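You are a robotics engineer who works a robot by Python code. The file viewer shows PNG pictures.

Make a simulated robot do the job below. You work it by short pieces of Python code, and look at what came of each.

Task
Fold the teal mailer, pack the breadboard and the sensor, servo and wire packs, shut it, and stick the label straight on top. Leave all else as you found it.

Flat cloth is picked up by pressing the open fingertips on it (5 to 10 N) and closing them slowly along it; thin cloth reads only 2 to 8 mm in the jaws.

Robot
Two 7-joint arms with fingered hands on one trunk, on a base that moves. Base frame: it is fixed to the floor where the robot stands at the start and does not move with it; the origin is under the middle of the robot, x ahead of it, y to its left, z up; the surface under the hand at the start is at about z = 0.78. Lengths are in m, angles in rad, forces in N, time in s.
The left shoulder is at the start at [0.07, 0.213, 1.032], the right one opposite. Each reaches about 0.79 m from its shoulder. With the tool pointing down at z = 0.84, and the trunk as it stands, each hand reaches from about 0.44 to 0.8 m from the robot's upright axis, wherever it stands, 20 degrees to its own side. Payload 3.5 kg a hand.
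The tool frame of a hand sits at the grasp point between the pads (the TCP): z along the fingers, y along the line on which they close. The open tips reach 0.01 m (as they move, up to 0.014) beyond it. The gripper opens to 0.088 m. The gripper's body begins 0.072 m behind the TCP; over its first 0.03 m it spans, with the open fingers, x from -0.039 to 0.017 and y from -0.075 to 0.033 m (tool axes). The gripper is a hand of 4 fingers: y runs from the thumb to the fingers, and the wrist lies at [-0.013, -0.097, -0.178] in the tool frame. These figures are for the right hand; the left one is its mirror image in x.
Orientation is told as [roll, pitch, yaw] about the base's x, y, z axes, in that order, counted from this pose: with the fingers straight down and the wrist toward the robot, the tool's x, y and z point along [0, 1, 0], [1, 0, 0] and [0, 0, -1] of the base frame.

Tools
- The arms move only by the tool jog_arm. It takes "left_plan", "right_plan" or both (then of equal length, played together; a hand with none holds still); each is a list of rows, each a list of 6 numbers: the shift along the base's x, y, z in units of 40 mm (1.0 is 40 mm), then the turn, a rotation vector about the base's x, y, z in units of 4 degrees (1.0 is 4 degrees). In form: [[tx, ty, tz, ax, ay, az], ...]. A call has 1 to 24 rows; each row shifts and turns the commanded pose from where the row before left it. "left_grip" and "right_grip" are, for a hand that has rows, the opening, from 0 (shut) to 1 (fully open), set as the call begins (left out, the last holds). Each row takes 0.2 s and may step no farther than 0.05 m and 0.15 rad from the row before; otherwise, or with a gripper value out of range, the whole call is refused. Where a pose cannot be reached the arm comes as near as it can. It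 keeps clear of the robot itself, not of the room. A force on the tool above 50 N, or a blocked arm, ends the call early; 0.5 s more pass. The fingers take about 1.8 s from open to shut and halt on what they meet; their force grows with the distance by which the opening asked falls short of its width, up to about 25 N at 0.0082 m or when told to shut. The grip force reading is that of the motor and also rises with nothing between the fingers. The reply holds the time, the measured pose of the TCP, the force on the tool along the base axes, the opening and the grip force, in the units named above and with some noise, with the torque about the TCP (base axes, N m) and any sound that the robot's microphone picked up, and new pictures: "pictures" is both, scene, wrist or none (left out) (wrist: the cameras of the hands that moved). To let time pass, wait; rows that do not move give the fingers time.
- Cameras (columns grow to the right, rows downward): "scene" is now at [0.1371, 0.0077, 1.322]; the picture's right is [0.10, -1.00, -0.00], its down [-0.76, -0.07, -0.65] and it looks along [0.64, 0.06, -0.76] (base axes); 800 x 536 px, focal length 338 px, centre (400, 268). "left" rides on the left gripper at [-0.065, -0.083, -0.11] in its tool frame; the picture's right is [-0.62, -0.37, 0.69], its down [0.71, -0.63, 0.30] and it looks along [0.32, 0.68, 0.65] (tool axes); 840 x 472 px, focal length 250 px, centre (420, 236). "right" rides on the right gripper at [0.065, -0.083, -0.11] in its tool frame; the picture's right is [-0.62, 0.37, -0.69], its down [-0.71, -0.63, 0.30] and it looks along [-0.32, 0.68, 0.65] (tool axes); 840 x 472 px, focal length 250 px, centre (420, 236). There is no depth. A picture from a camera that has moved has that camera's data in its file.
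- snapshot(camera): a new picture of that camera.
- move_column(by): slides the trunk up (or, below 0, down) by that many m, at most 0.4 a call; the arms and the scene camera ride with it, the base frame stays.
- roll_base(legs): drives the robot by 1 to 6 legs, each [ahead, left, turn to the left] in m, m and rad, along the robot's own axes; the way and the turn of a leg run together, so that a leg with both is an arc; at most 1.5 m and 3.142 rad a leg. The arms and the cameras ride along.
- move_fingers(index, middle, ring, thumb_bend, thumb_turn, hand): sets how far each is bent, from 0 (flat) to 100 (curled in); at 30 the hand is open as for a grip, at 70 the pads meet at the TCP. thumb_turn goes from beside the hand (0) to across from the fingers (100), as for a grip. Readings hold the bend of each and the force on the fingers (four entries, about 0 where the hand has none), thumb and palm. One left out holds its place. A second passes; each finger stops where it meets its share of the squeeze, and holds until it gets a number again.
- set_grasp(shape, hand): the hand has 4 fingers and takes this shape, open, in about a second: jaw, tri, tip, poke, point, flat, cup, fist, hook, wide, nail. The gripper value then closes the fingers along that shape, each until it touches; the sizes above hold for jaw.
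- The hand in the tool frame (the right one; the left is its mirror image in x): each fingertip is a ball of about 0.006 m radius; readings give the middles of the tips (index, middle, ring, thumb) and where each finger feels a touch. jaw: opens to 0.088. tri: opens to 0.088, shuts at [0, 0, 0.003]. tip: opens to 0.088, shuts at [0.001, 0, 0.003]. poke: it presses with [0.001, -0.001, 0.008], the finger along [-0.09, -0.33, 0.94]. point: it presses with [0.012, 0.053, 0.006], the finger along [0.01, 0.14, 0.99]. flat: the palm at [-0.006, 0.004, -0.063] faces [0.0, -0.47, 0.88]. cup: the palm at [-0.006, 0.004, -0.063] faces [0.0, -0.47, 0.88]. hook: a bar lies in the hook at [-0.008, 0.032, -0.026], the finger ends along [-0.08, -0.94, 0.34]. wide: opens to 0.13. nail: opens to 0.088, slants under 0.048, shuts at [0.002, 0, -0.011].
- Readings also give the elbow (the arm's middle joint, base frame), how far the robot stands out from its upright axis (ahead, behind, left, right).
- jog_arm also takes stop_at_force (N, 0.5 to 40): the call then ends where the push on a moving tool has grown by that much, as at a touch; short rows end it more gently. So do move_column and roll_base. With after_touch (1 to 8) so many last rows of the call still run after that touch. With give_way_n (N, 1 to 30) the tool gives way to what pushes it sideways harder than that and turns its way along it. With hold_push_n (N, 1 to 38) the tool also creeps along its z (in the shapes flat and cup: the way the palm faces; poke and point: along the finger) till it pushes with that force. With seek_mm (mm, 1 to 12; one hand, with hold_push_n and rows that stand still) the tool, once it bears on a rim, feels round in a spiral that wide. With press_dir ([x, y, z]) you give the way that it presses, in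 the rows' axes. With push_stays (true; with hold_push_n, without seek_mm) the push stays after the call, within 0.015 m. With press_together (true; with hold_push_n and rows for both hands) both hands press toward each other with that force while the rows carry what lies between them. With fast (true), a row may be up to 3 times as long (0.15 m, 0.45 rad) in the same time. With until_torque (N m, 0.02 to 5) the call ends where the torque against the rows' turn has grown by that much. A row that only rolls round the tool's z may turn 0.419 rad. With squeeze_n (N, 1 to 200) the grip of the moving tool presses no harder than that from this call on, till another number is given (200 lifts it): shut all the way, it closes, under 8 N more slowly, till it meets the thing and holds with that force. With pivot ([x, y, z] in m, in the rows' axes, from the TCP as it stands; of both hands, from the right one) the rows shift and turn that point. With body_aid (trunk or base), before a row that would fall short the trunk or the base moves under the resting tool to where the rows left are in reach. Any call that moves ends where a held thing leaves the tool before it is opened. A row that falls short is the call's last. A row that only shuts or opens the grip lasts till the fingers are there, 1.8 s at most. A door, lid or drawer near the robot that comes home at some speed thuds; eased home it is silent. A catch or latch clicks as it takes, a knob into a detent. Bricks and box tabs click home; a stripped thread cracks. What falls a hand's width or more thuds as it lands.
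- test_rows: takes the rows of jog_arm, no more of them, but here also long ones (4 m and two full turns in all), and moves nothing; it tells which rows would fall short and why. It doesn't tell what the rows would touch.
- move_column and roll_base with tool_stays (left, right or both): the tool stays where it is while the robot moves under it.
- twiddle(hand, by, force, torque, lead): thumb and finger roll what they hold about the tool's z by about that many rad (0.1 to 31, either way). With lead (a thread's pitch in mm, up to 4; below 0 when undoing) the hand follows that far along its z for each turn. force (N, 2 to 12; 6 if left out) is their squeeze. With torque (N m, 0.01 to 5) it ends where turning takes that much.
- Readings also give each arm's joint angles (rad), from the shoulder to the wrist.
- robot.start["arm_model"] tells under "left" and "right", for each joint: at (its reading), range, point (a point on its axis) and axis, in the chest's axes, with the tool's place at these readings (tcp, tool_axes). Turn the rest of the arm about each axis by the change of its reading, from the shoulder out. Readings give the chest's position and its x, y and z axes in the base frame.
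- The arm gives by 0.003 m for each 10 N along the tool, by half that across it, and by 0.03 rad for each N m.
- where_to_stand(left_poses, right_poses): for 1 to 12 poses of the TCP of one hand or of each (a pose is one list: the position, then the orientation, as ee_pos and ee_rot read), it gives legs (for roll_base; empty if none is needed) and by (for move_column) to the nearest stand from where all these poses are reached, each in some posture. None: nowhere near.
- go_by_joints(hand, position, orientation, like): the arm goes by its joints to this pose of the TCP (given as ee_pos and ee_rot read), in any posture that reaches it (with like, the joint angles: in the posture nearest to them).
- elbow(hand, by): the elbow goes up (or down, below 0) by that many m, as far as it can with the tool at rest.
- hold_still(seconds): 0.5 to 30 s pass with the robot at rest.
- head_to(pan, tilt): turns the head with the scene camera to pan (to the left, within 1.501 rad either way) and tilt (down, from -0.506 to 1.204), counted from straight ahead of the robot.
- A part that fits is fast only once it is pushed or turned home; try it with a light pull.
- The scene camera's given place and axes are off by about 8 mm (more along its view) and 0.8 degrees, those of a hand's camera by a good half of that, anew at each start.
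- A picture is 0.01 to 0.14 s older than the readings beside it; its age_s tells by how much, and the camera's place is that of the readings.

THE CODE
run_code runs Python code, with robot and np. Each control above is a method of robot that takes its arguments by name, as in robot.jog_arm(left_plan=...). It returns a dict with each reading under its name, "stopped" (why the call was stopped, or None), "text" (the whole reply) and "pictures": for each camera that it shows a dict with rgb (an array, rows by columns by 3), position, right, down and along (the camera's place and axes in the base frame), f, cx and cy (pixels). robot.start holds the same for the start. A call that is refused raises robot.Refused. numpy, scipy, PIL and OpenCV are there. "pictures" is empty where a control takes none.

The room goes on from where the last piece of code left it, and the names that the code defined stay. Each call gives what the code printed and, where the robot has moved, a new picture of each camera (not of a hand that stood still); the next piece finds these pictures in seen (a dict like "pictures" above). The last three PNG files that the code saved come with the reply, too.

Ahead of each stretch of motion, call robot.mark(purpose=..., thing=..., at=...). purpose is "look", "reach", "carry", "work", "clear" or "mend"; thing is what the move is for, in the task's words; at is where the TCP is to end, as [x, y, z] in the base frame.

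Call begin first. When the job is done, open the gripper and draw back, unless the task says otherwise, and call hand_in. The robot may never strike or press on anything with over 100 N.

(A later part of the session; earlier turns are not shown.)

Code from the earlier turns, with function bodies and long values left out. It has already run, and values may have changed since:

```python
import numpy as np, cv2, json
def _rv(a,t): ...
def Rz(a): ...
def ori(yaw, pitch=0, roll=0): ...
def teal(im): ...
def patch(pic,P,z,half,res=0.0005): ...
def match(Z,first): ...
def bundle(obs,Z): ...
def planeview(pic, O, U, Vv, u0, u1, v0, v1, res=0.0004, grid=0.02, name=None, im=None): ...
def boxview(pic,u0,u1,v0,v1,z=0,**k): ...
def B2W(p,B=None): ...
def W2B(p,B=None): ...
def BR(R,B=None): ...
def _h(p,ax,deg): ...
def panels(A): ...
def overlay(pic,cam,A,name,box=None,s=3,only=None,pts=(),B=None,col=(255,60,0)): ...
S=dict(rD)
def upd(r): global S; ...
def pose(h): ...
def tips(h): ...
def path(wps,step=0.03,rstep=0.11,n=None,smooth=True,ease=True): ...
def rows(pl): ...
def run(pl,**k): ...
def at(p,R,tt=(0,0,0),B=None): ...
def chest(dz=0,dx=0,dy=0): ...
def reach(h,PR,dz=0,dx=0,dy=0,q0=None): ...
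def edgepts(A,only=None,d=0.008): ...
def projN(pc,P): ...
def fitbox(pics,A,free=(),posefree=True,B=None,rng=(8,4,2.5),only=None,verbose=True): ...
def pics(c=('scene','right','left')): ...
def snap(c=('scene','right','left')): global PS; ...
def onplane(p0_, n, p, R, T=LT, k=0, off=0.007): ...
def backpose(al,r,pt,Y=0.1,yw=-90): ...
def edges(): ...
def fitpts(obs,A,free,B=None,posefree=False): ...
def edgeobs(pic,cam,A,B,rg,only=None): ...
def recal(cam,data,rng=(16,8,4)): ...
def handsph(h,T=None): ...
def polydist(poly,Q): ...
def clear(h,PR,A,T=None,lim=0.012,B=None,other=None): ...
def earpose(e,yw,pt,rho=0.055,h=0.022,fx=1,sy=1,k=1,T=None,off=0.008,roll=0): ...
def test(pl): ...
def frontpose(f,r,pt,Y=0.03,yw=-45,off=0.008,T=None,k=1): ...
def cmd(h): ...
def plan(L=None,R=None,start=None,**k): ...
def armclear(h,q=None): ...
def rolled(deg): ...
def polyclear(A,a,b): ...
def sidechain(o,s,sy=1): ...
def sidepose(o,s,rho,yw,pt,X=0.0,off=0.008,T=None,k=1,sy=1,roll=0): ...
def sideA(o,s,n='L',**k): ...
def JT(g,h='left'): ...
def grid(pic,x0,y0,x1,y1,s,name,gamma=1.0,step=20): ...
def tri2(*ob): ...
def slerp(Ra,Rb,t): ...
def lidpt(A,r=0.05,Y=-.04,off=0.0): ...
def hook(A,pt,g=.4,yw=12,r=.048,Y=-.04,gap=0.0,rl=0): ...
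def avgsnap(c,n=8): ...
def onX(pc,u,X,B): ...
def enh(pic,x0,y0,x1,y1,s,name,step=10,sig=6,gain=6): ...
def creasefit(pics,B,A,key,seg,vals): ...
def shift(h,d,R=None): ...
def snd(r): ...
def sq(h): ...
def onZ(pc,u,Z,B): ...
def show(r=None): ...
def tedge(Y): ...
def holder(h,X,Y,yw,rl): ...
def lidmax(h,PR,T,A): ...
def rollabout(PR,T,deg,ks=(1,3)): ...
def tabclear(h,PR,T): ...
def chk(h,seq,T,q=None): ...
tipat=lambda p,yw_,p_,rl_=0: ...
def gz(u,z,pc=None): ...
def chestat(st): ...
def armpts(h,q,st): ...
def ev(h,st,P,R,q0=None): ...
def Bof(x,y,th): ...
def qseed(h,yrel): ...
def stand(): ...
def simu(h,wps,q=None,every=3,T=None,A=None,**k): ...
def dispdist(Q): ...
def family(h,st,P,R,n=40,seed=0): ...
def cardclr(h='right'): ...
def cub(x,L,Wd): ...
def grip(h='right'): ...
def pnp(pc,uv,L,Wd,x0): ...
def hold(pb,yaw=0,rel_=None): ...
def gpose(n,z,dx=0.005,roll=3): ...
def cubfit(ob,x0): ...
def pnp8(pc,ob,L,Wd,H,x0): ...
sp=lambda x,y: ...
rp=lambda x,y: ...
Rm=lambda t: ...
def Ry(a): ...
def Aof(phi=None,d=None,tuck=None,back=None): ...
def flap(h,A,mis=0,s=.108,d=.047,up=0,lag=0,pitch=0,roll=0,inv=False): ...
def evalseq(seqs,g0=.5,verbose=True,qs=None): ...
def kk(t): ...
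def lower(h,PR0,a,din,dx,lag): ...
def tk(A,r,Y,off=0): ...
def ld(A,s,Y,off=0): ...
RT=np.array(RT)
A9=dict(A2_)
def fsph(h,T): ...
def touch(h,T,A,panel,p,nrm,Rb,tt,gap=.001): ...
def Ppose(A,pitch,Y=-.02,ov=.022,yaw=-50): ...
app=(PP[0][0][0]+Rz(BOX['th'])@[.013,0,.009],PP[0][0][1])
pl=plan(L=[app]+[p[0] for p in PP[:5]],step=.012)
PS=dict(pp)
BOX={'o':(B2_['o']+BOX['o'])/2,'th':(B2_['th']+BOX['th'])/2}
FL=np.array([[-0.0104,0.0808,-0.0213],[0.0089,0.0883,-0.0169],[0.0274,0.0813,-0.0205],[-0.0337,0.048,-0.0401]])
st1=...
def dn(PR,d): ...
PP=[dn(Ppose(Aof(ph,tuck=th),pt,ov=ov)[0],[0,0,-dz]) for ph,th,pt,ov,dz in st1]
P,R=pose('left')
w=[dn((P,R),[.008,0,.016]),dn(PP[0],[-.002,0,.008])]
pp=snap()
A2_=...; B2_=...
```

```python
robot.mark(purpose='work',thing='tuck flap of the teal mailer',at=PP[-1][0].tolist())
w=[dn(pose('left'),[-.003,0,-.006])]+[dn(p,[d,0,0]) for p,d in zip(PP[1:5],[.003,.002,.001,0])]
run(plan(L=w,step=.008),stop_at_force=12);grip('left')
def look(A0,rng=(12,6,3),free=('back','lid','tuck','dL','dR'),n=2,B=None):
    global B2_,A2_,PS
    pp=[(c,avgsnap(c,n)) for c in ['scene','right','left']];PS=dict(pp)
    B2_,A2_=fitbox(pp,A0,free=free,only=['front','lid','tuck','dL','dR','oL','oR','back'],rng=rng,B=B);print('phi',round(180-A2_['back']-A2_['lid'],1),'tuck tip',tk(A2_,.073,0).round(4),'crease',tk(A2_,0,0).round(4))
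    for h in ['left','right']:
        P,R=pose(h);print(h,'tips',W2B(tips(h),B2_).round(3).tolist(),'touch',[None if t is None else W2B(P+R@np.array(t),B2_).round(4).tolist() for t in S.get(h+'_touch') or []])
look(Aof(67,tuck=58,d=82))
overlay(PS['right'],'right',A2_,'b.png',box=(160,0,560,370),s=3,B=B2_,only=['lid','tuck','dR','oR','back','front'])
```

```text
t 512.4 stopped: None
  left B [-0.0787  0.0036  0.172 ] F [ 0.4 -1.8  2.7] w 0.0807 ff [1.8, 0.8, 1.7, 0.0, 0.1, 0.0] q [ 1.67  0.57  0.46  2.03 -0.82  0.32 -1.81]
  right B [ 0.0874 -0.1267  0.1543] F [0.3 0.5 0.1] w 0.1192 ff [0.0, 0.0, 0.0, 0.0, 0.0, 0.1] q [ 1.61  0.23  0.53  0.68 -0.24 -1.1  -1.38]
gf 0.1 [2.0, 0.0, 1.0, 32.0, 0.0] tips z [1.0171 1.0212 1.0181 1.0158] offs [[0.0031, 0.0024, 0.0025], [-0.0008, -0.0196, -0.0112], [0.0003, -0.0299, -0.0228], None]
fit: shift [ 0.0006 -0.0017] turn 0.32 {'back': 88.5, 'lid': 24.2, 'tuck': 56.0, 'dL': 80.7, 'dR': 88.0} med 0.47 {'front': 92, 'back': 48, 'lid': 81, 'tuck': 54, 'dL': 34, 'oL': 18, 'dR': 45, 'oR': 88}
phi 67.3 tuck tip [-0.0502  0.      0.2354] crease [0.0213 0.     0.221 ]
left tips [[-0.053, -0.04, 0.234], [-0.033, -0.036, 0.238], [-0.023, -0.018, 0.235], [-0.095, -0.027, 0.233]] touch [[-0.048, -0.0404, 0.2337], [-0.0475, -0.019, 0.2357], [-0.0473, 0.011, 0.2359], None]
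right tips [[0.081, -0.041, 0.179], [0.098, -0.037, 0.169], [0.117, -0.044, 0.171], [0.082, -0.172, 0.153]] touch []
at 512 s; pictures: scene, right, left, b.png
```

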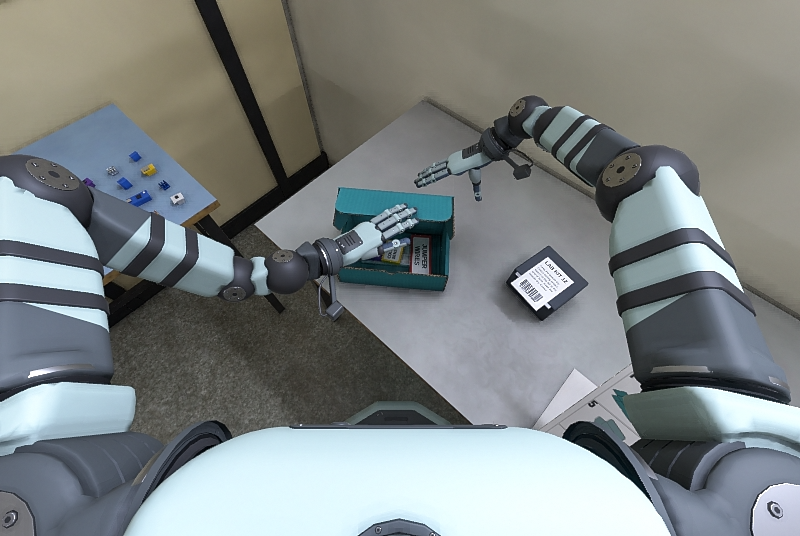

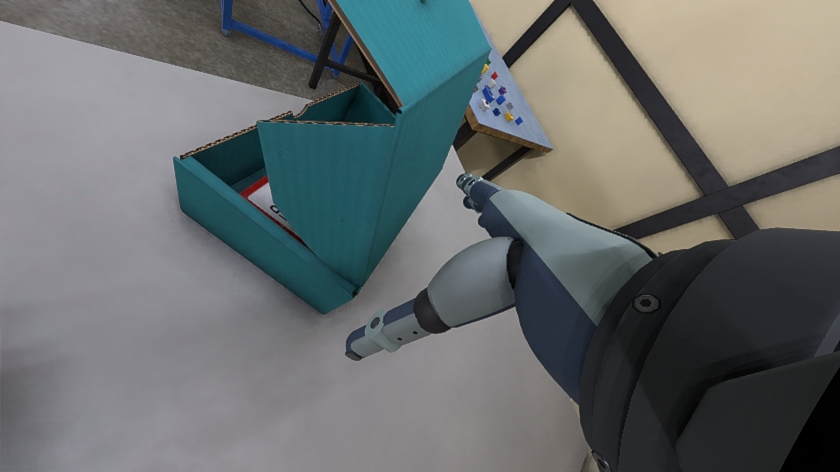

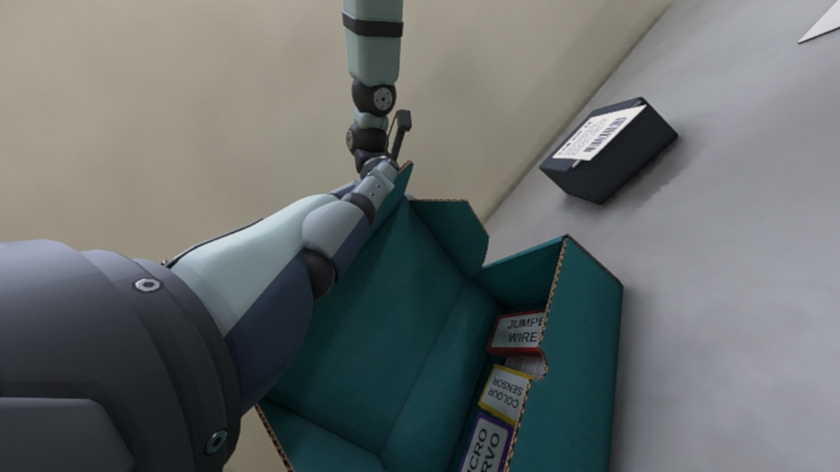

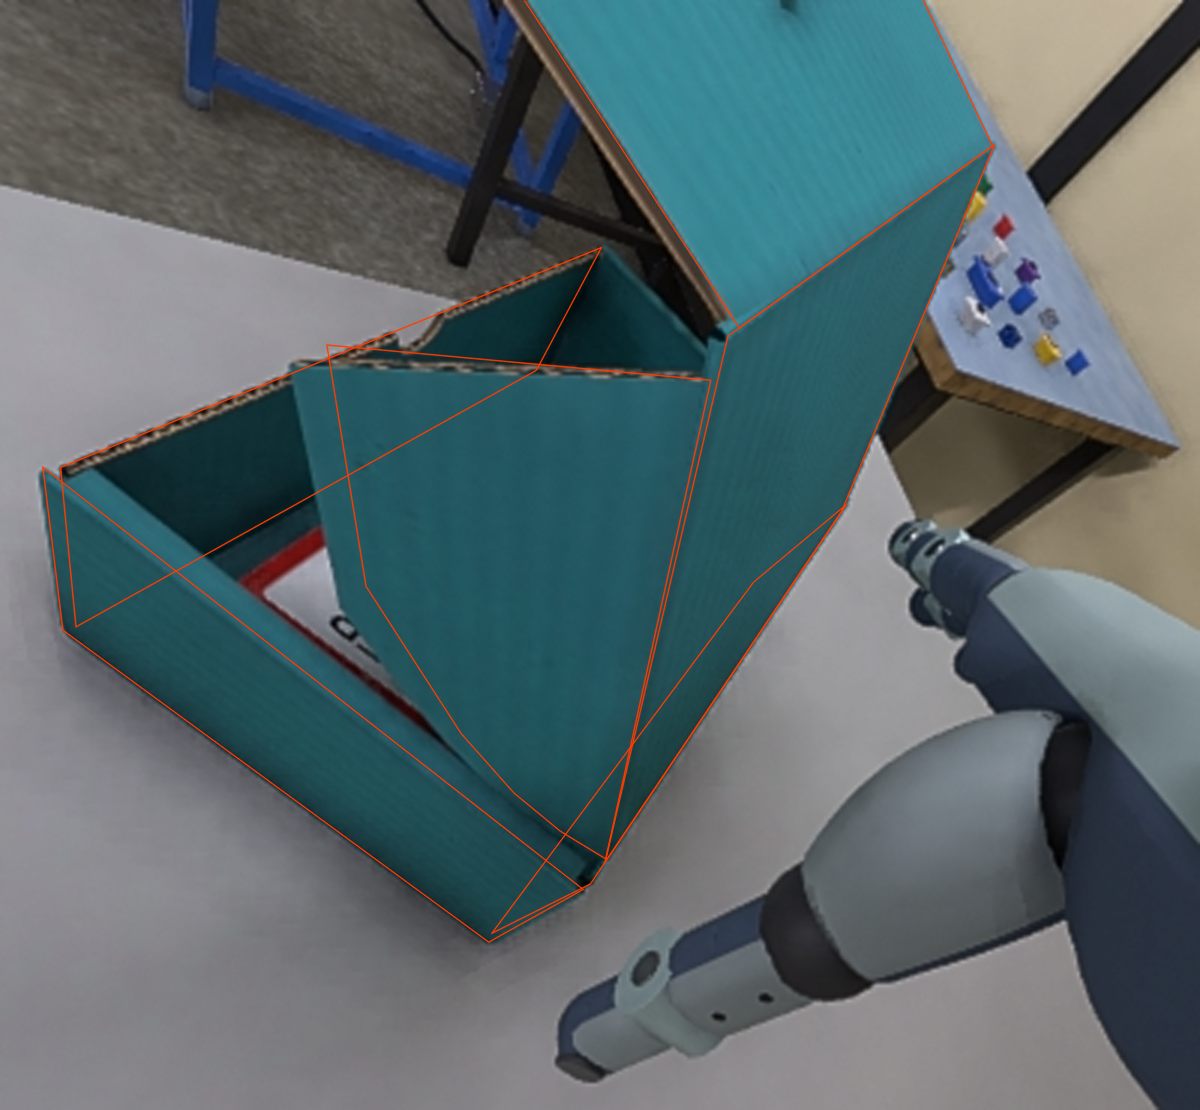

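```python
BOX={'o':B2_['o'].copy(),'th':B2_['th']};A9.update(back=88.3)
print(S['right_fingertips'],S['right_bend'])
def sdist(A,n,Q):
    T=panels(A)[1][n];L=(Q-T[:3,3])@T[:3,:3];return L   # blank coords, z>0 = inner side
def RTt(b): 
    y=-.05+(b-35)*.00139;return np.vstack([RT,[0,y,.0025]])
Aq=Aof(67,d=94,tuck=56);res=[]
for tb in [35,45,55,62]:
  T=RTt(tb);N,C,Rr=handsph('right',T);N=np.array(N);isf=np.array([n[0]=='f' or n in('tip0','tip1','tip2') or n=='palm' for n in N]);Pn=panels(Aq)[0]
  for yaw in [65,75,85]:
    for pt in [-10,0,10,20]:
      for ro in [15,25,35]:
        for s in [.095,.115]:
          Rb=Ry(ro)@ori(yaw,pt);Tm=panels(Aq)[1]['dR']
          for d in [.05,.044,.038,.032,.026,.02]:
            p=(Tm@[.157+s,-(.112+d),-.0075,1])[:3];Q=p+(C-T[3])@Rb.T
            dl=np.minimum(polydist(Pn['lid'],Q),polydist(Pn['tuck'],Q))-Rr;z=sdist(Aq,'lid',Q)[:,2]
            if (z[isf&(Q[:,1]>-.112)]<0).all() and dl[isf].min()>0.0005:
                k=np.where(isf)[0][dl[isf].argmin()];tipgap=dl[(N=='tip0')][-1];thb=(np.minimum(polydist(Pn['dR'],Q),polydist(Pn['tuck'],Q))-Rr)[N=='thb'].min()
                res.append((d,tb,yaw,pt,ro,s,N[k],round(dl[k],4),round(tipgap,4),round(thb,4),Q[N=='tip0'][-1].round(3),at(p,Rb,T[3])));break
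res=[r for r in res if r[0]>=.032 and r[9]>-.001 and r[8]<.012];print(len(res))
for r in sorted(res,key=lambda r:(abs(r[2]-90)+abs(r[3])+abs(r[4]-8)))[:16]: print(r[:11],reach('right',r[11])[0])
```

```text
[[0.0096, 0.0841, -0.0236], [-0.0086, 0.089, -0.0159], [-0.0273, 0.0816, -0.0206], [0.0038, -0.047, 0.0016]] [0.0, 1.0, 0.0, 32.0, 95.0]
61
(0.038, 35, 85, 20, 15, 0.115, np.str_('tip0'), np.float64(0.0041), np.float64(0.0041), np.float64(0.0), array([ 0.019, -0.002,  0.231])) 0.87
(0.032, 45, 75, 10, 15, 0.115, np.str_('tip0'), np.float64(0.0028), np.float64(0.0028), np.float64(0.0008), array([ 0.036, -0.009,  0.206])) 0.80
(0.032, 45, 85, 20, 15, 0.115, np.str_('tip0'), np.float64(0.0028), np.float64(0.0028), np.float64(0.0087), array([ 0.022, -0.016,  0.229])) 0.89
(0.032, 55, 65, 0, 15, 0.115, np.str_('tip0'), np.float64(0.0025), np.float64(0.0025), np.float64(0.0009), array([ 0.046, -0.021,  0.183])) 0.70
(0.038, 35, 85, 20, 25, 0.115, np.str_('tip0'), np.float64(0.0049), np.float64(0.0049), np.float64(-0.0007), array([ 0.029, -0.002,  0.227])) 0.85
(0.032, 45, 75, 10, 25, 0.095, np.str_('tip0'), np.float64(0.0058), np.float64(0.0058), np.float64(-0.0005), array([ 0.05 , -0.009,  0.182])) 0.75
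(0.032, 45, 75, 10, 25, 0.115, np.str_('tip0'), np.float64(0.0058), np.float64(0.0058), np.float64(-0.0004), array([ 0.042, -0.009,  0.201])) 0.77
(0.038, 45, 75, 20, 15, 0.115, np.str_('tip0'), np.float64(0.0064), np.float64(0.0064), np.float64(0.0079), array([ 0.033, -0.017,  0.222])) 0.92
(0.032, 45, 85, 20, 25, 0.095, np.str_('tip0'), np.float64(0.0062), np.float64(0.0062), np.float64(0.0074), array([ 0.04 , -0.016,  0.207])) 0.83
(0.032, 45, 85, 20, 25, 0.115, np.str_('tip0'), np.float64(0.0062), np.float64(0.0062), np.float64(0.0077), array([ 0.032, -0.016,  0.226])) 0.87
(0.032, 55, 65, 0, 25, 0.095, np.str_('tip0'), np.float64(0.0012), np.float64(0.0012), np.float64(-0.0003), array([ 0.055, -0.021,  0.158])) 0.66
(0.032, 55, 65, 0, 25, 0.115, np.str_('tip0'), np.float64(0.0012), np.float64(0.0012), np.float64(-0.0003), array([ 0.047, -0.021,  0.176])) 0.68
(0.032, 55, 65, 10, 15, 0.095, np.str_('palm'), np.float64(0.0022), np.float64(0.0114), np.float64(0.0038), array([ 0.056, -0.026,  0.182])) 0.82
(0.038, 55, 65, 10, 15, 0.115, np.str_('palm'), np.float64(0.0021), np.float64(0.0054), np.float64(0.0076), array([ 0.043, -0.026,  0.198])) 0.84
(0.032, 55, 75, 10, 25, 0.095, np.str_('tip0'), np.float64(0.0016), np.float64(0.0016), np.float64(0.0066), array([ 0.046, -0.022,  0.182])) 0.78
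(0.032, 55, 75, 10, 25, 0.115, np.str_('tip0'), np.float64(0.0016), np.float64(0.0016), np.float64(0.008), array([ 0.038, -0.022,  0.2  ])) 0.80
at 512 s; pictures: none, as the robot has not moved
```

```python
robot.mark(purpose='work',thing='right dust flap of the teal mailer',at=B2W([0.02,-0.10,0.16]).tolist())
upd(robot.move_fingers(thumb_bend=55,hand='right'));TR=np.array(S['right_fingertips']);print(TR,S['right_bend'])
def Cpose(A,yaw=72,pt=10,ro=20,s=.105,gapl=.001,out=.0075,lagc=0,verbose=True):
    N,C,Rr=handsph('right',TR);N=np.array(N);Pn,Tn=panels(A);phi=180-A['back']-A['lid'];Rb=Ry(ro-(67-phi)+lagc)@ori(yaw,pt)
    isf=np.array([n[0]=='f' or n in('tip0','tip1','tip2') or n=='palm' for n in N])
    def pose_(d): return (Tn['dR']@[.157+s,-(.112+d),-out,1])[:3]
    d=.01
    for i in range(25):
        Q=pose_(d)+(C-TR[3])@Rb.T;dl=(polydist(Pn['lid'],Q)-Rr)[isf];d+=(dl.min()-gapl)*.8
    if verbose: print('d %.3f'%d,N[isf][dl.argmin()],Q[N=='tip0'][-1].round(3))
    return at(pose_(d),Rb,TR[3])
Aq=Aof(67.3,d=93,tuck=56);c1=Cpose(Aq,gapl=.002);print(clear('right',c1,Aq,T=TR,other=pose('left')),reach('right',c1)[0])
c0_=dn(c1,[.008,-.022,0])
for p in path([pose('right'),c0_,c1],step=.01): print(W2B(p[0]).round(3),clear('right',p,Aof(67.3,d=80,tuck=56),T=TR,other=pose('left')))
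```

```text
[[ 0.0096  0.0841 -0.0236]
 [-0.0086  0.089  -0.0159]
 [-0.0273  0.0816 -0.0206]
 [ 0.0006 -0.0441  0.0028]] [0.0, 1.0, 0.0, 32.0, 99.0]
d 0.043 palm [0.044 0.001 0.193]
thb/dR:-11 thb/lid:-11 thb/tuck:-5 tip3/dR:1 palm/lid:2 palm/tuck:2 f0/lid:3 0.77
[ 0.086 -0.125  0.154] 
[ 0.081 -0.125  0.155] 
[ 0.071 -0.122  0.157] 
[ 0.062 -0.119  0.159] 
[ 0.053 -0.115  0.16 ] 
[ 0.046 -0.111  0.161] 
[ 0.038 -0.107  0.162] 
[ 0.031 -0.103  0.163] 
[ 0.024 -0.098  0.163] thb/lid:9 palm/lid:9 palm/tuck:9 f0/lid:10 thb/dR:10 tip0/lid:11 f0/tuck:12
[ 0.02  -0.091  0.163] thb/lid:1 thb/dR:2 thb/tuck:4 palm/lid:5 palm/tuck:5 f0/lid:6 tip3/dR:6
[ 0.018 -0.081  0.163] thb/dR:-8 thb/lid:-7 tip3/dR:-4 thb/tuck:-4 palm/lid:3 palm/tuck:3 f0/lid:4
[ 0.017 -0.077  0.163] thb/dR:-11 thb/lid:-11 tip3/dR:-6 thb/tuck:-5 palm/lid:2 palm/tuck:2 f0/lid:3
at 514 s; pictures: scene
```

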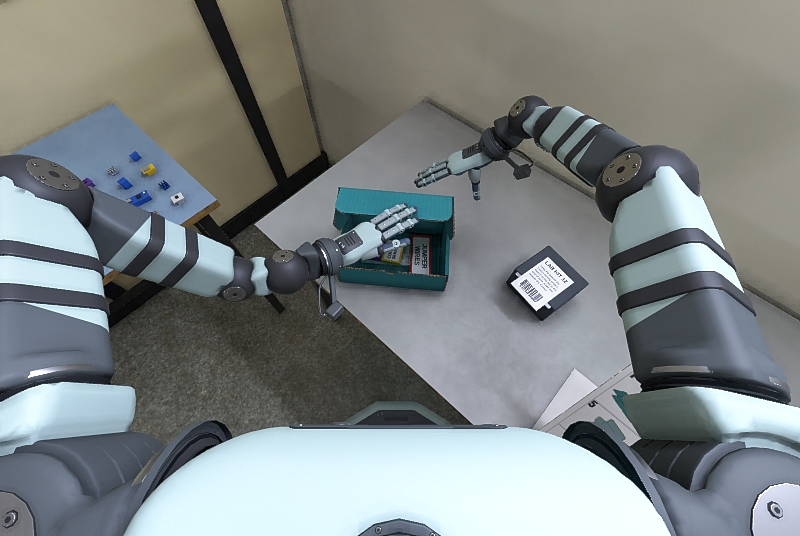

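```python
print(S['text'][-900:])
upd(robot.hold_still(seconds=0.5));show();print(S['right_fingertips'],S['right_bend'])
```

```text
0.7544, 0.136, 0.9372]
right_ee_rot: [0.144, -0.004, 2.144]
right_contact_force: [0.2, -0.3, 0.7]
right_mean force: [-0.29, 0.09, 0.17]
right_moment: [-0.02, -0.02, -0.01]
right_width: 0.116
right_finger_force: 0.0
right_shape: fingers
right_bend: [0.0, 1.0, 0.0, 32.0, 99.0]
right_finger forces: [0.0, 0.0, 0.0, 0.0, 0.0, 0.0]
right_fingertips: [[0.0096, 0.0841, -0.0236], [-0.0086, 0.089, -0.0159], [-0.0273, 0.0816, -0.0206], [0.0006, -0.0441, 0.0028]]
right_joint angles: [1.613, 0.229, 0.527, 0.677, -0.236, -1.103, -1.375]
right_elbow: [0.6528, -0.1249, 1.2308]
trunk travel left (down, up): [-0.808, 0.032]
robot x, y, heading: [0.198, -0.1397, 0.678]
stands out: [0.671, 0.265, 0.436, 0.332]
chest position: [0.2061, -0.1406, 1.2445]
chest axes: [[0.7796, 0.6262, -0.0033], [-0.6262, 0.7796, -0.0001], [0.0025, 0.0022, 1.0]]
head pan, tilt: [0.002, 1.079]
stops so far: 1, the hardest at 52 N
t 514.2 stopped: None left_mean force: [-0.17, -0.64, 3.31] right_mean force: [-0.11, -0.22, 0.19]
  left B [-0.0794  0.0059  0.1721] F [-1.1 -0.1  2.7] w 0.0807 ff [1.4, 1.5, 1.6, 0.1, 0.1, 0.0] q [ 1.67  0.57  0.46  2.03 -0.82  0.32 -1.81]
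  right B [ 0.0862 -0.1254  0.1543] F [-0.6 -0.3 -0.1] w 0.1152 ff [0.0, 0.1, 0.1, 0.0, 0.1, 0.0] q [ 1.61  0.23  0.53  0.68 -0.24 -1.1  -1.38]
[[0.0096, 0.0841, -0.0236], [-0.0086, 0.089, -0.0159], [-0.0273, 0.0816, -0.0206], [0.0015, -0.0428, 0.0036]] [0.0, 1.0, 0.0, 32.0, 100.0]
at 514 s; pictures: scene
```

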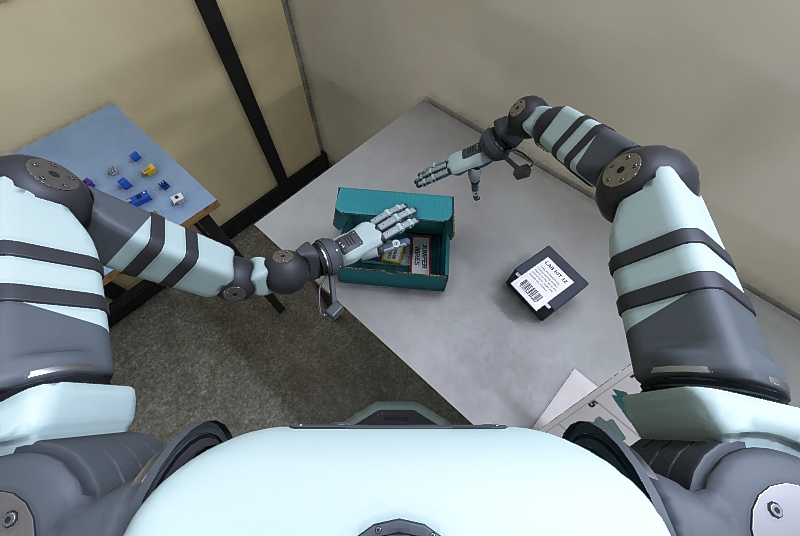

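```python
TR=TR.copy();TR[3]=[0.0005,-0.0215,0.004]
c1=Cpose(Aq,gapl=.002);print(clear('right',c1,Aq,T=TR,other=pose('left')),reach('right',c1)[0])
c0_=dn(c1,[.007,-.02,0])
print([clear('right',p,Aof(67.3,d=80,tuck=56),T=TR,other=pose('left')) for p in path([pose('right'),c0_],step=.015)])
run(plan(R=[c0_],step=.015),squeeze_n=200);print(S['right_fingertips'],S['right_bend'])
```

```text
d 0.036 palm [ 0.043 -0.02   0.196]
tip3/dR:1 palm/lid:2 palm/tuck:2 f0/lid:3 f0/tuck:3 tip0/lid:4 thb/lid:6 0.82
['', '', '', '', '', '', 'palm/lid:8 palm/tuck:9 f0/lid:10 palm/dR:10 f0/tuck:10 tip0/lid:11']
t 515.9 stopped: None
  left B [-0.0788  0.004   0.1717] F [-0.   0.5  3.5] w 0.0807 ff [0.3, 0.0, 3.3, 0.1, 0.1, 0.1] q [ 1.67  0.57  0.46  2.03 -0.82  0.32 -1.8 ]
  right B [ 0.0208 -0.1189  0.1656] F [-1.  -0.6  0.4] w 0.1066 ff [0.1, 0.0, 0.1, 0.0, 0.0, 0.1] q [ 1.83  0.45  0.52  1.3  -0.18 -0.71 -1.15]
[[0.0096, 0.0819, -0.0216], [-0.0086, 0.089, -0.0159], [-0.0273, 0.0816, -0.0206], [0.0017, -0.036, 0.0047]] [0.0, 1.0, 0.0, 32.0, 100.0]
at 516 s; pictures: scene, right
```

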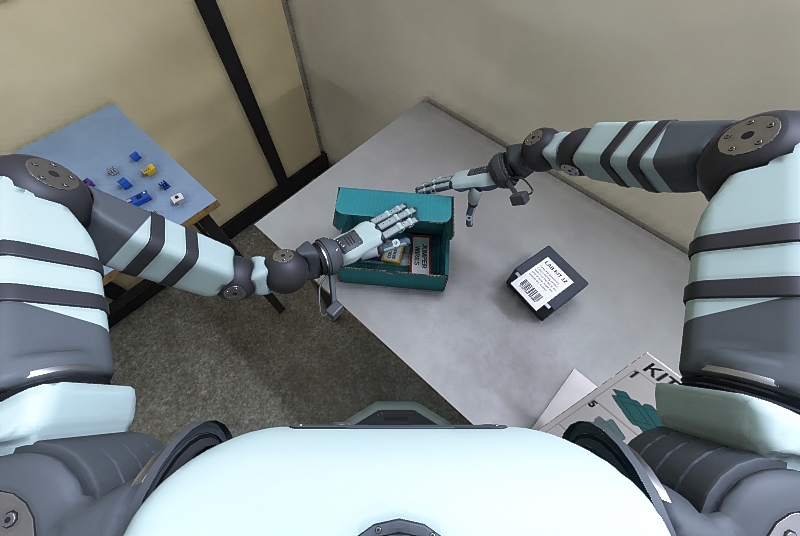

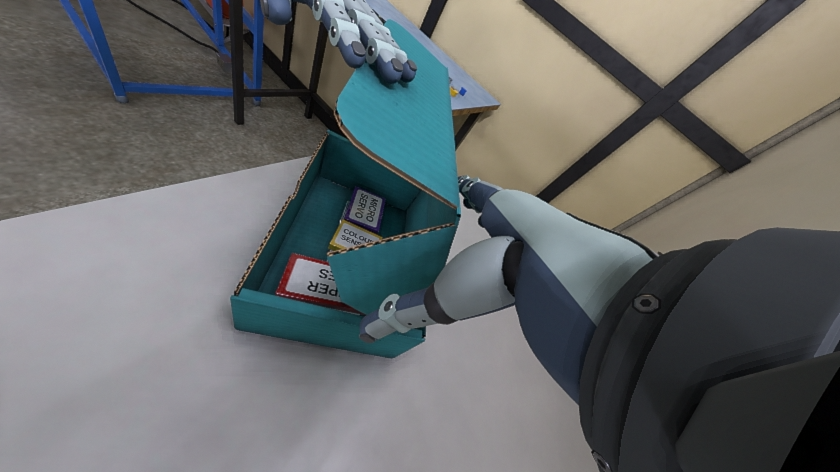

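```python
upd(robot.move_fingers(thumb_bend=55,hand='right'));show();print(S['right_fingertips'],S['right_bend'])
```

```text
t 517.2 stopped: None left_mean force: [-0.06, -0.7, 3.14] right_mean force: [-0.19, 0.03, -0.24]
  left B [-0.0787  0.004   0.1713] F [-0.1  0.2  1.5] w 0.0001 ff [1.3, 1.4, 0.0, 0.0, 0.0, 0.0] q [ 1.67  0.57  0.46  2.03 -0.82  0.32 -1.8 ]
  right B [ 0.021  -0.1188  0.1654] F [ 0.1 -0.7  0.1] w 0.1053 ff [0.1, 0.1, 0.0, 0.0, 0.1, 0.1] q [ 1.83  0.45  0.52  1.3  -0.18 -0.71 -1.15]
[[0.0096, 0.0819, -0.0216], [-0.0086, 0.089, -0.0159], [-0.0273, 0.0816, -0.0206], [0.0018, -0.0353, 0.0042]] [0.0, 1.0, 0.0, 32.0, 100.0]
at 517 s; pictures: scene, left
```

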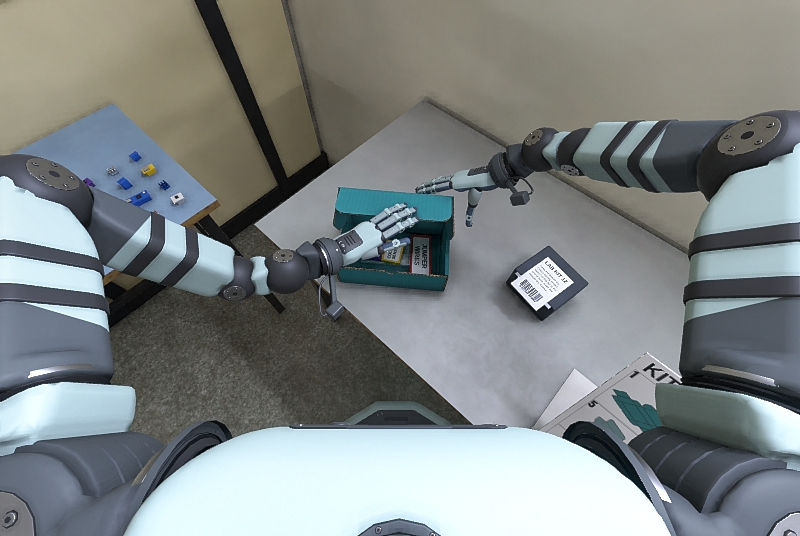

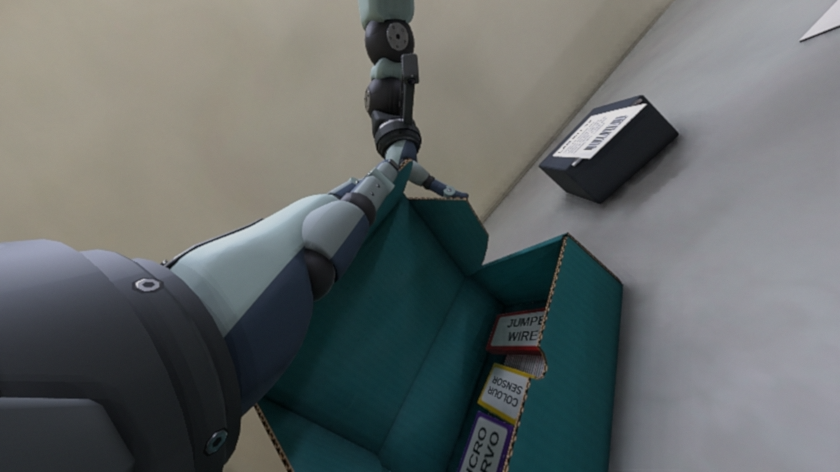

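```python
TR=np.array(S['right_fingertips'])
for yaw,pt,ro,s in [(74,17,20,.11),(74,20,22,.105),(72,20,25,.105),(70,17,22,.11),(76,14,22,.11)]:
    c1=Cpose(Aq,yaw,pt,ro,s,gapl=.002);print(yaw,pt,ro,s,clear('right',c1,Aq,T=TR,other=pose('left')),reach('right',c1)[0])
print(W2B(tips('right')).round(3))
```

```text
d 0.045 palm [ 0.038 -0.015  0.21 ]
74 17 20 0.11 tip3/dR:1 palm/lid:2 palm/tuck:2 thb/lid:3 f0/lid:3 f0/tuck:3 tip0/lid:5 0.88
d 0.045 palm [ 0.043 -0.018  0.209]
74 20 22 0.105 tip3/dR:1 palm/lid:2 palm/tuck:2 thb/lid:4 f0/lid:4 f0/tuck:4 thb/dR:6 0.90
d 0.047 palm [ 0.046 -0.018  0.204]
72 20 25 0.105 tip3/dR:2 palm/lid:2 palm/tuck:2 thb/lid:3 f0/lid:4 f0/tuck:4 thb/dR:5 0.90
d 0.046 palm [ 0.045 -0.016  0.205]
70 17 22 0.11 tip3/dR:2 palm/lid:2 palm/tuck:2 thb/lid:2 f0/lid:4 f0/tuck:4 thb/dR:4 0.88
d 0.042 tip0 [ 0.037 -0.011  0.205]
76 14 22 0.11 thb/lid:-1 thb/dR:1 tip3/dR:2 tip0/lid:2 palm/lid:3 palm/tuck:3 thb/tuck:3 0.83
[[ 0.047 -0.043  0.194]
 [ 0.064 -0.041  0.183]
 [ 0.08  -0.054  0.18 ]
 [ 0.006 -0.151  0.16 ]]
at 517 s; pictures: none, as the robot has not moved
```

```python
c1=Cpose(Aq,74,20,22,.108,gapl=.003)
run(plan(R=[dn(c1,[.001,-.014,0]),c1],step=.007),stop_at_force=5);grip('right');grip('left')
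look(Aof(66,tuck=55,d=85))
overlay(PS['right'],'right',A2_,'b.png',box=(200,0,560,380),s=3,B=B2_,only=['lid','tuck','dR','dL','front'])
overlay(PS['scene'],'scene',A2_,'c.png',box=(320,160,490,300),s=7,B=B2_,only=['lid','tuck','dR','dL'])
```

```text
d 0.044 palm [ 0.042 -0.018  0.212]
t 519.4 stopped: None
  left B [-0.0788  0.0042  0.1712] F [-0.8  0.4  3.7] w 0.0001 ff [0.1, 2.5, 0.7, 0.0, 0.1, 0.0] q [ 1.67  0.57  0.46  2.03 -0.82  0.32 -1.8 ]
  right B [ 0.0141 -0.0873  0.1718] F [ 1.  -0.9  0. ] w 0.1114 ff [0.1, 0.0, 0.0, 0.1, 1.3, 0.0] q [ 1.76  0.5   0.61  1.33 -0.28 -0.65 -1.15]
gf 0.8 [0.0, 1.0, 0.0, 32.0, 100.0] tips z [0.9954 0.9851 0.981  0.9433] offs [None, None, None, [0.0025, 0.0129, -0.0137]]
gf 0.2 [0.0, 0.0, 0.0, 32.0, 0.0] tips z [1.0248 1.0225 1.0176 1.015 ] offs [None, [0.0008, -0.0233, -0.0126], [0.0004, -0.0315, -0.0237], None]
fit: shift [0.0013 0.    ] turn -0.43 {'back': 88.3, 'lid': 25.0, 'tuck': 56.2, 'dL': 80.0, 'dR': 89.1} med 0.8 {'front': 94, 'back': 15, 'lid': 63, 'tuck': 66, 'dL': 23, 'oL': 34, 'dR': 51, 'oR': 90}
phi 66.7 tuck tip [-0.0516  0.      0.2337] crease [0.0202 0.     0.2204]
left tips [[-0.052, -0.042, 0.242], [-0.032, -0.039, 0.24], [-0.024, -0.02, 0.235], [-0.096, -0.029, 0.232]] touch [None, [-0.0488, -0.0183, 0.2361], [-0.0497, 0.0101, 0.2353], None]
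right tips [[0.04, -0.017, 0.213], [0.057, -0.014, 0.202], [0.073, -0.027, 0.198], [-0.004, -0.124, 0.16]] touch [None, None, None, [0.0019, -0.1163, 0.1766]]
at 520 s; pictures: scene, right, b.png, c.png
```

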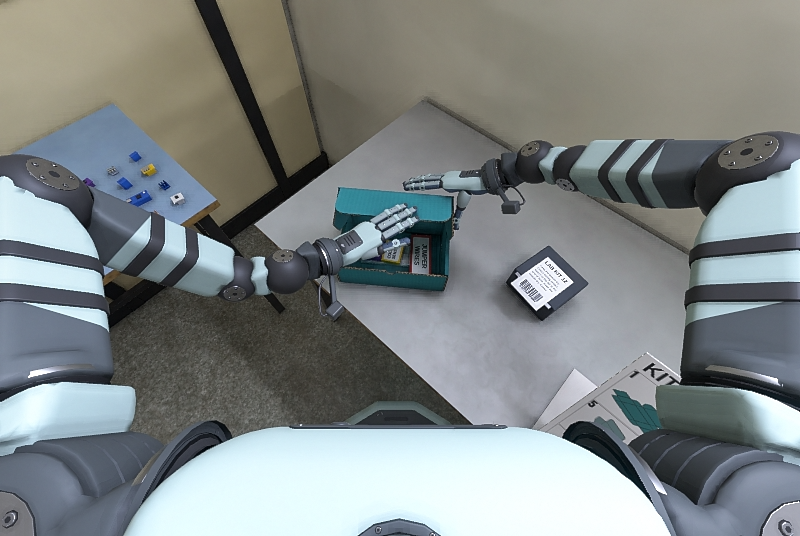

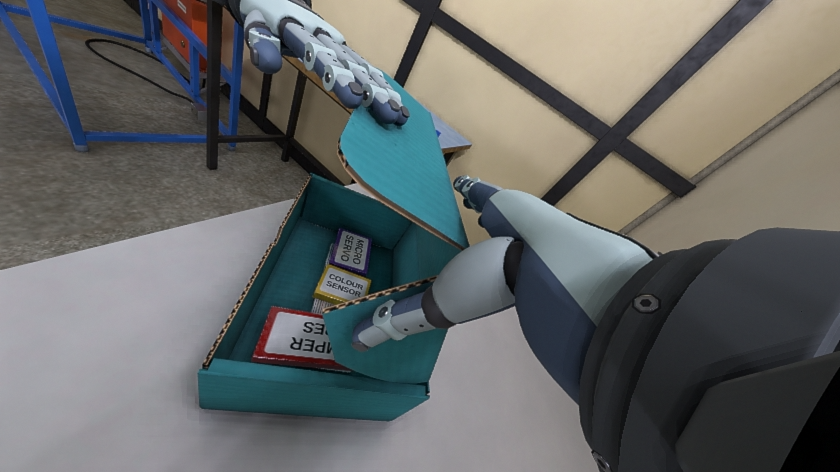

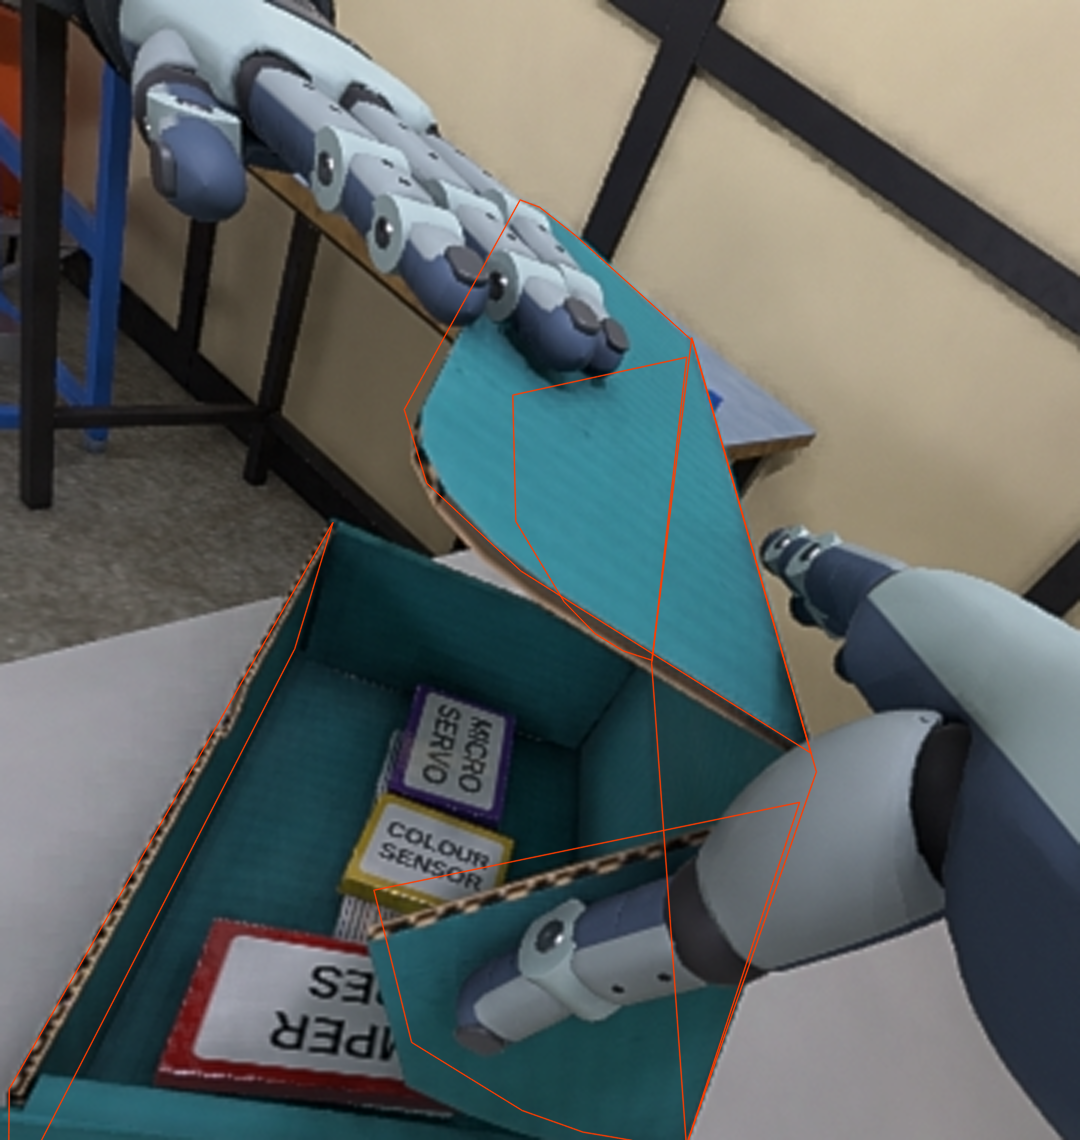

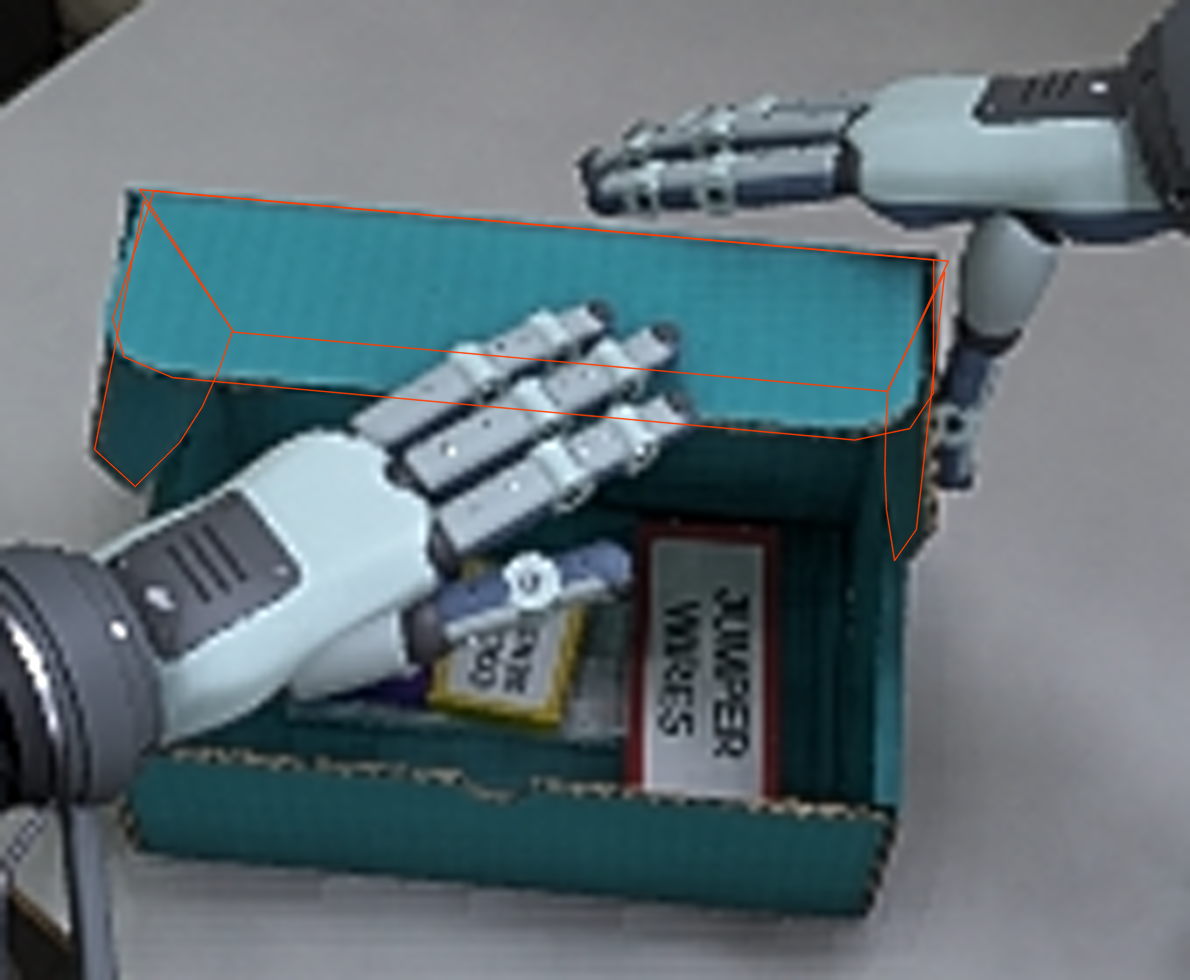

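```python
BOX={'o':(B2_['o']+BOX['o'])/2,'th':(B2_['th']+BOX['th'])/2}
print(S['left_fingertips'])
def Pface(A,pitch,r=.051,Y=-.02,yaw=-50,sink=.003,roll=0):
    p=tk(A,r,Y);n=tk(A,r,Y,-1)-p;PR,nm,hh=touch('left',FL,A,'tuck',p,n,ori(yaw,pitch,roll),FL[2]);return dn(PR,-n*sink),nm
st2=[(66.6,68,33,.048),(66.5,80,29,.049),(66.4,92,25,.05),(66.3,104,21,.051)]
P2=[Pface(Aof(ph,tuck=th),pt,r,roll=-3) for ph,th,pt,r in st2]
print(W2B(tips('left'))[2].round(3),[(W2B(p[0]+p[1]@FL[2]).round(3),n) for p,n in P2])
cR=dn(cmd('right'),[-.006,.007,-.003])
robot.mark(purpose='work',thing='tuck flap of the teal mailer',at=P2[-1][0][0].tolist())
run(plan(L=[p for p,n in P2],R=[cR],n=8),stop_at_force=8);grip('right');grip('left')
look(Aof(66,tuck=103,d=84))
overlay(PS['right'],'right',A2_,'b.png',box=(180,60,540,440),s=3,B=B2_,only=['lid','tuck','dR','dL','front'])
overlay(PS['scene'],'scene',A2_,'c.png',box=(320,160,490,300),s=7,B=B2_,only=['lid','tuck','dR','dL'])
```

```text
[[-0.0083, 0.0847, -0.0257], [0.0084, 0.0915, -0.018], [0.0265, 0.0814, -0.0195], [-0.0337, 0.048, -0.0401]]
[-0.024 -0.02   0.235] [(array([-0.028, -0.02 ,  0.223]), 'tip2'), (array([-0.029, -0.02 ,  0.213]), 'tip2'), (array([-0.028, -0.02 ,  0.202]), 'tip2'), (array([-0.024, -0.02 ,  0.192]), 'tip2')]
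t 521.7 stopped: None
  left B [-0.0908  0.0145  0.1472] F [-0.2  0.2  4.9] w 0.0001 ff [0.1, 0.1, 4.1, 0.0, 0.0, 0.0] q [ 1.83  0.49  0.42  2.05 -0.52  0.36 -1.52]
  right B [ 0.0085 -0.0807  0.1686] F [ 0.5 -1.3  0.3] w 0.1125 ff [0.0, 0.1, 0.1, 0.0, 2.0, 0.1] q [ 1.76  0.49  0.61  1.35 -0.28 -0.63 -1.15]
gf 1.0 [0.0, 1.0, 0.0, 32.0, 99.0] tips z [0.9923 0.982  0.9779 0.9432] offs [None, None, None, [-0.0006, 0.0142, -0.0145]]
gf 0.0 [0.0, 3.0, 0.0, 32.0, 0.0] tips z [0.9798 0.9729 0.9777 0.9865] offs [None, None, [0.0019, -0.0005, 0.003], None]
fit: shift [-0.0018  0.0012] turn 0.14 {'back': 87.4, 'lid': 27.0, 'tuck': 100.8, 'dL': 79.6, 'dR': 98.1} med 0.62 {'front': 102, 'back': 9, 'lid': 57, 'tuck': 51, 'dL': 28, 'oL': 16, 'dR': 45, 'oR': 72}
phi 65.6 tuck tip [-0.0411  0.      0.1771] crease [0.0186 0.     0.2191]
left tips [[-0.051, -0.043, 0.197], [-0.034, -0.037, 0.19], [-0.023, -0.022, 0.195], [-0.094, -0.029, 0.204]] touch [None, None, [-0.0215, -0.0213, 0.1919], None]
right tips [[0.037, -0.012, 0.209], [0.054, -0.009, 0.199], [0.07, -0.022, 0.195], [-0.014, -0.118, 0.16]] touch [None, None, None, [-0.0045, -0.1103, 0.1764]]
at 522 s; pictures: scene, right, left, b.png, c.png
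```

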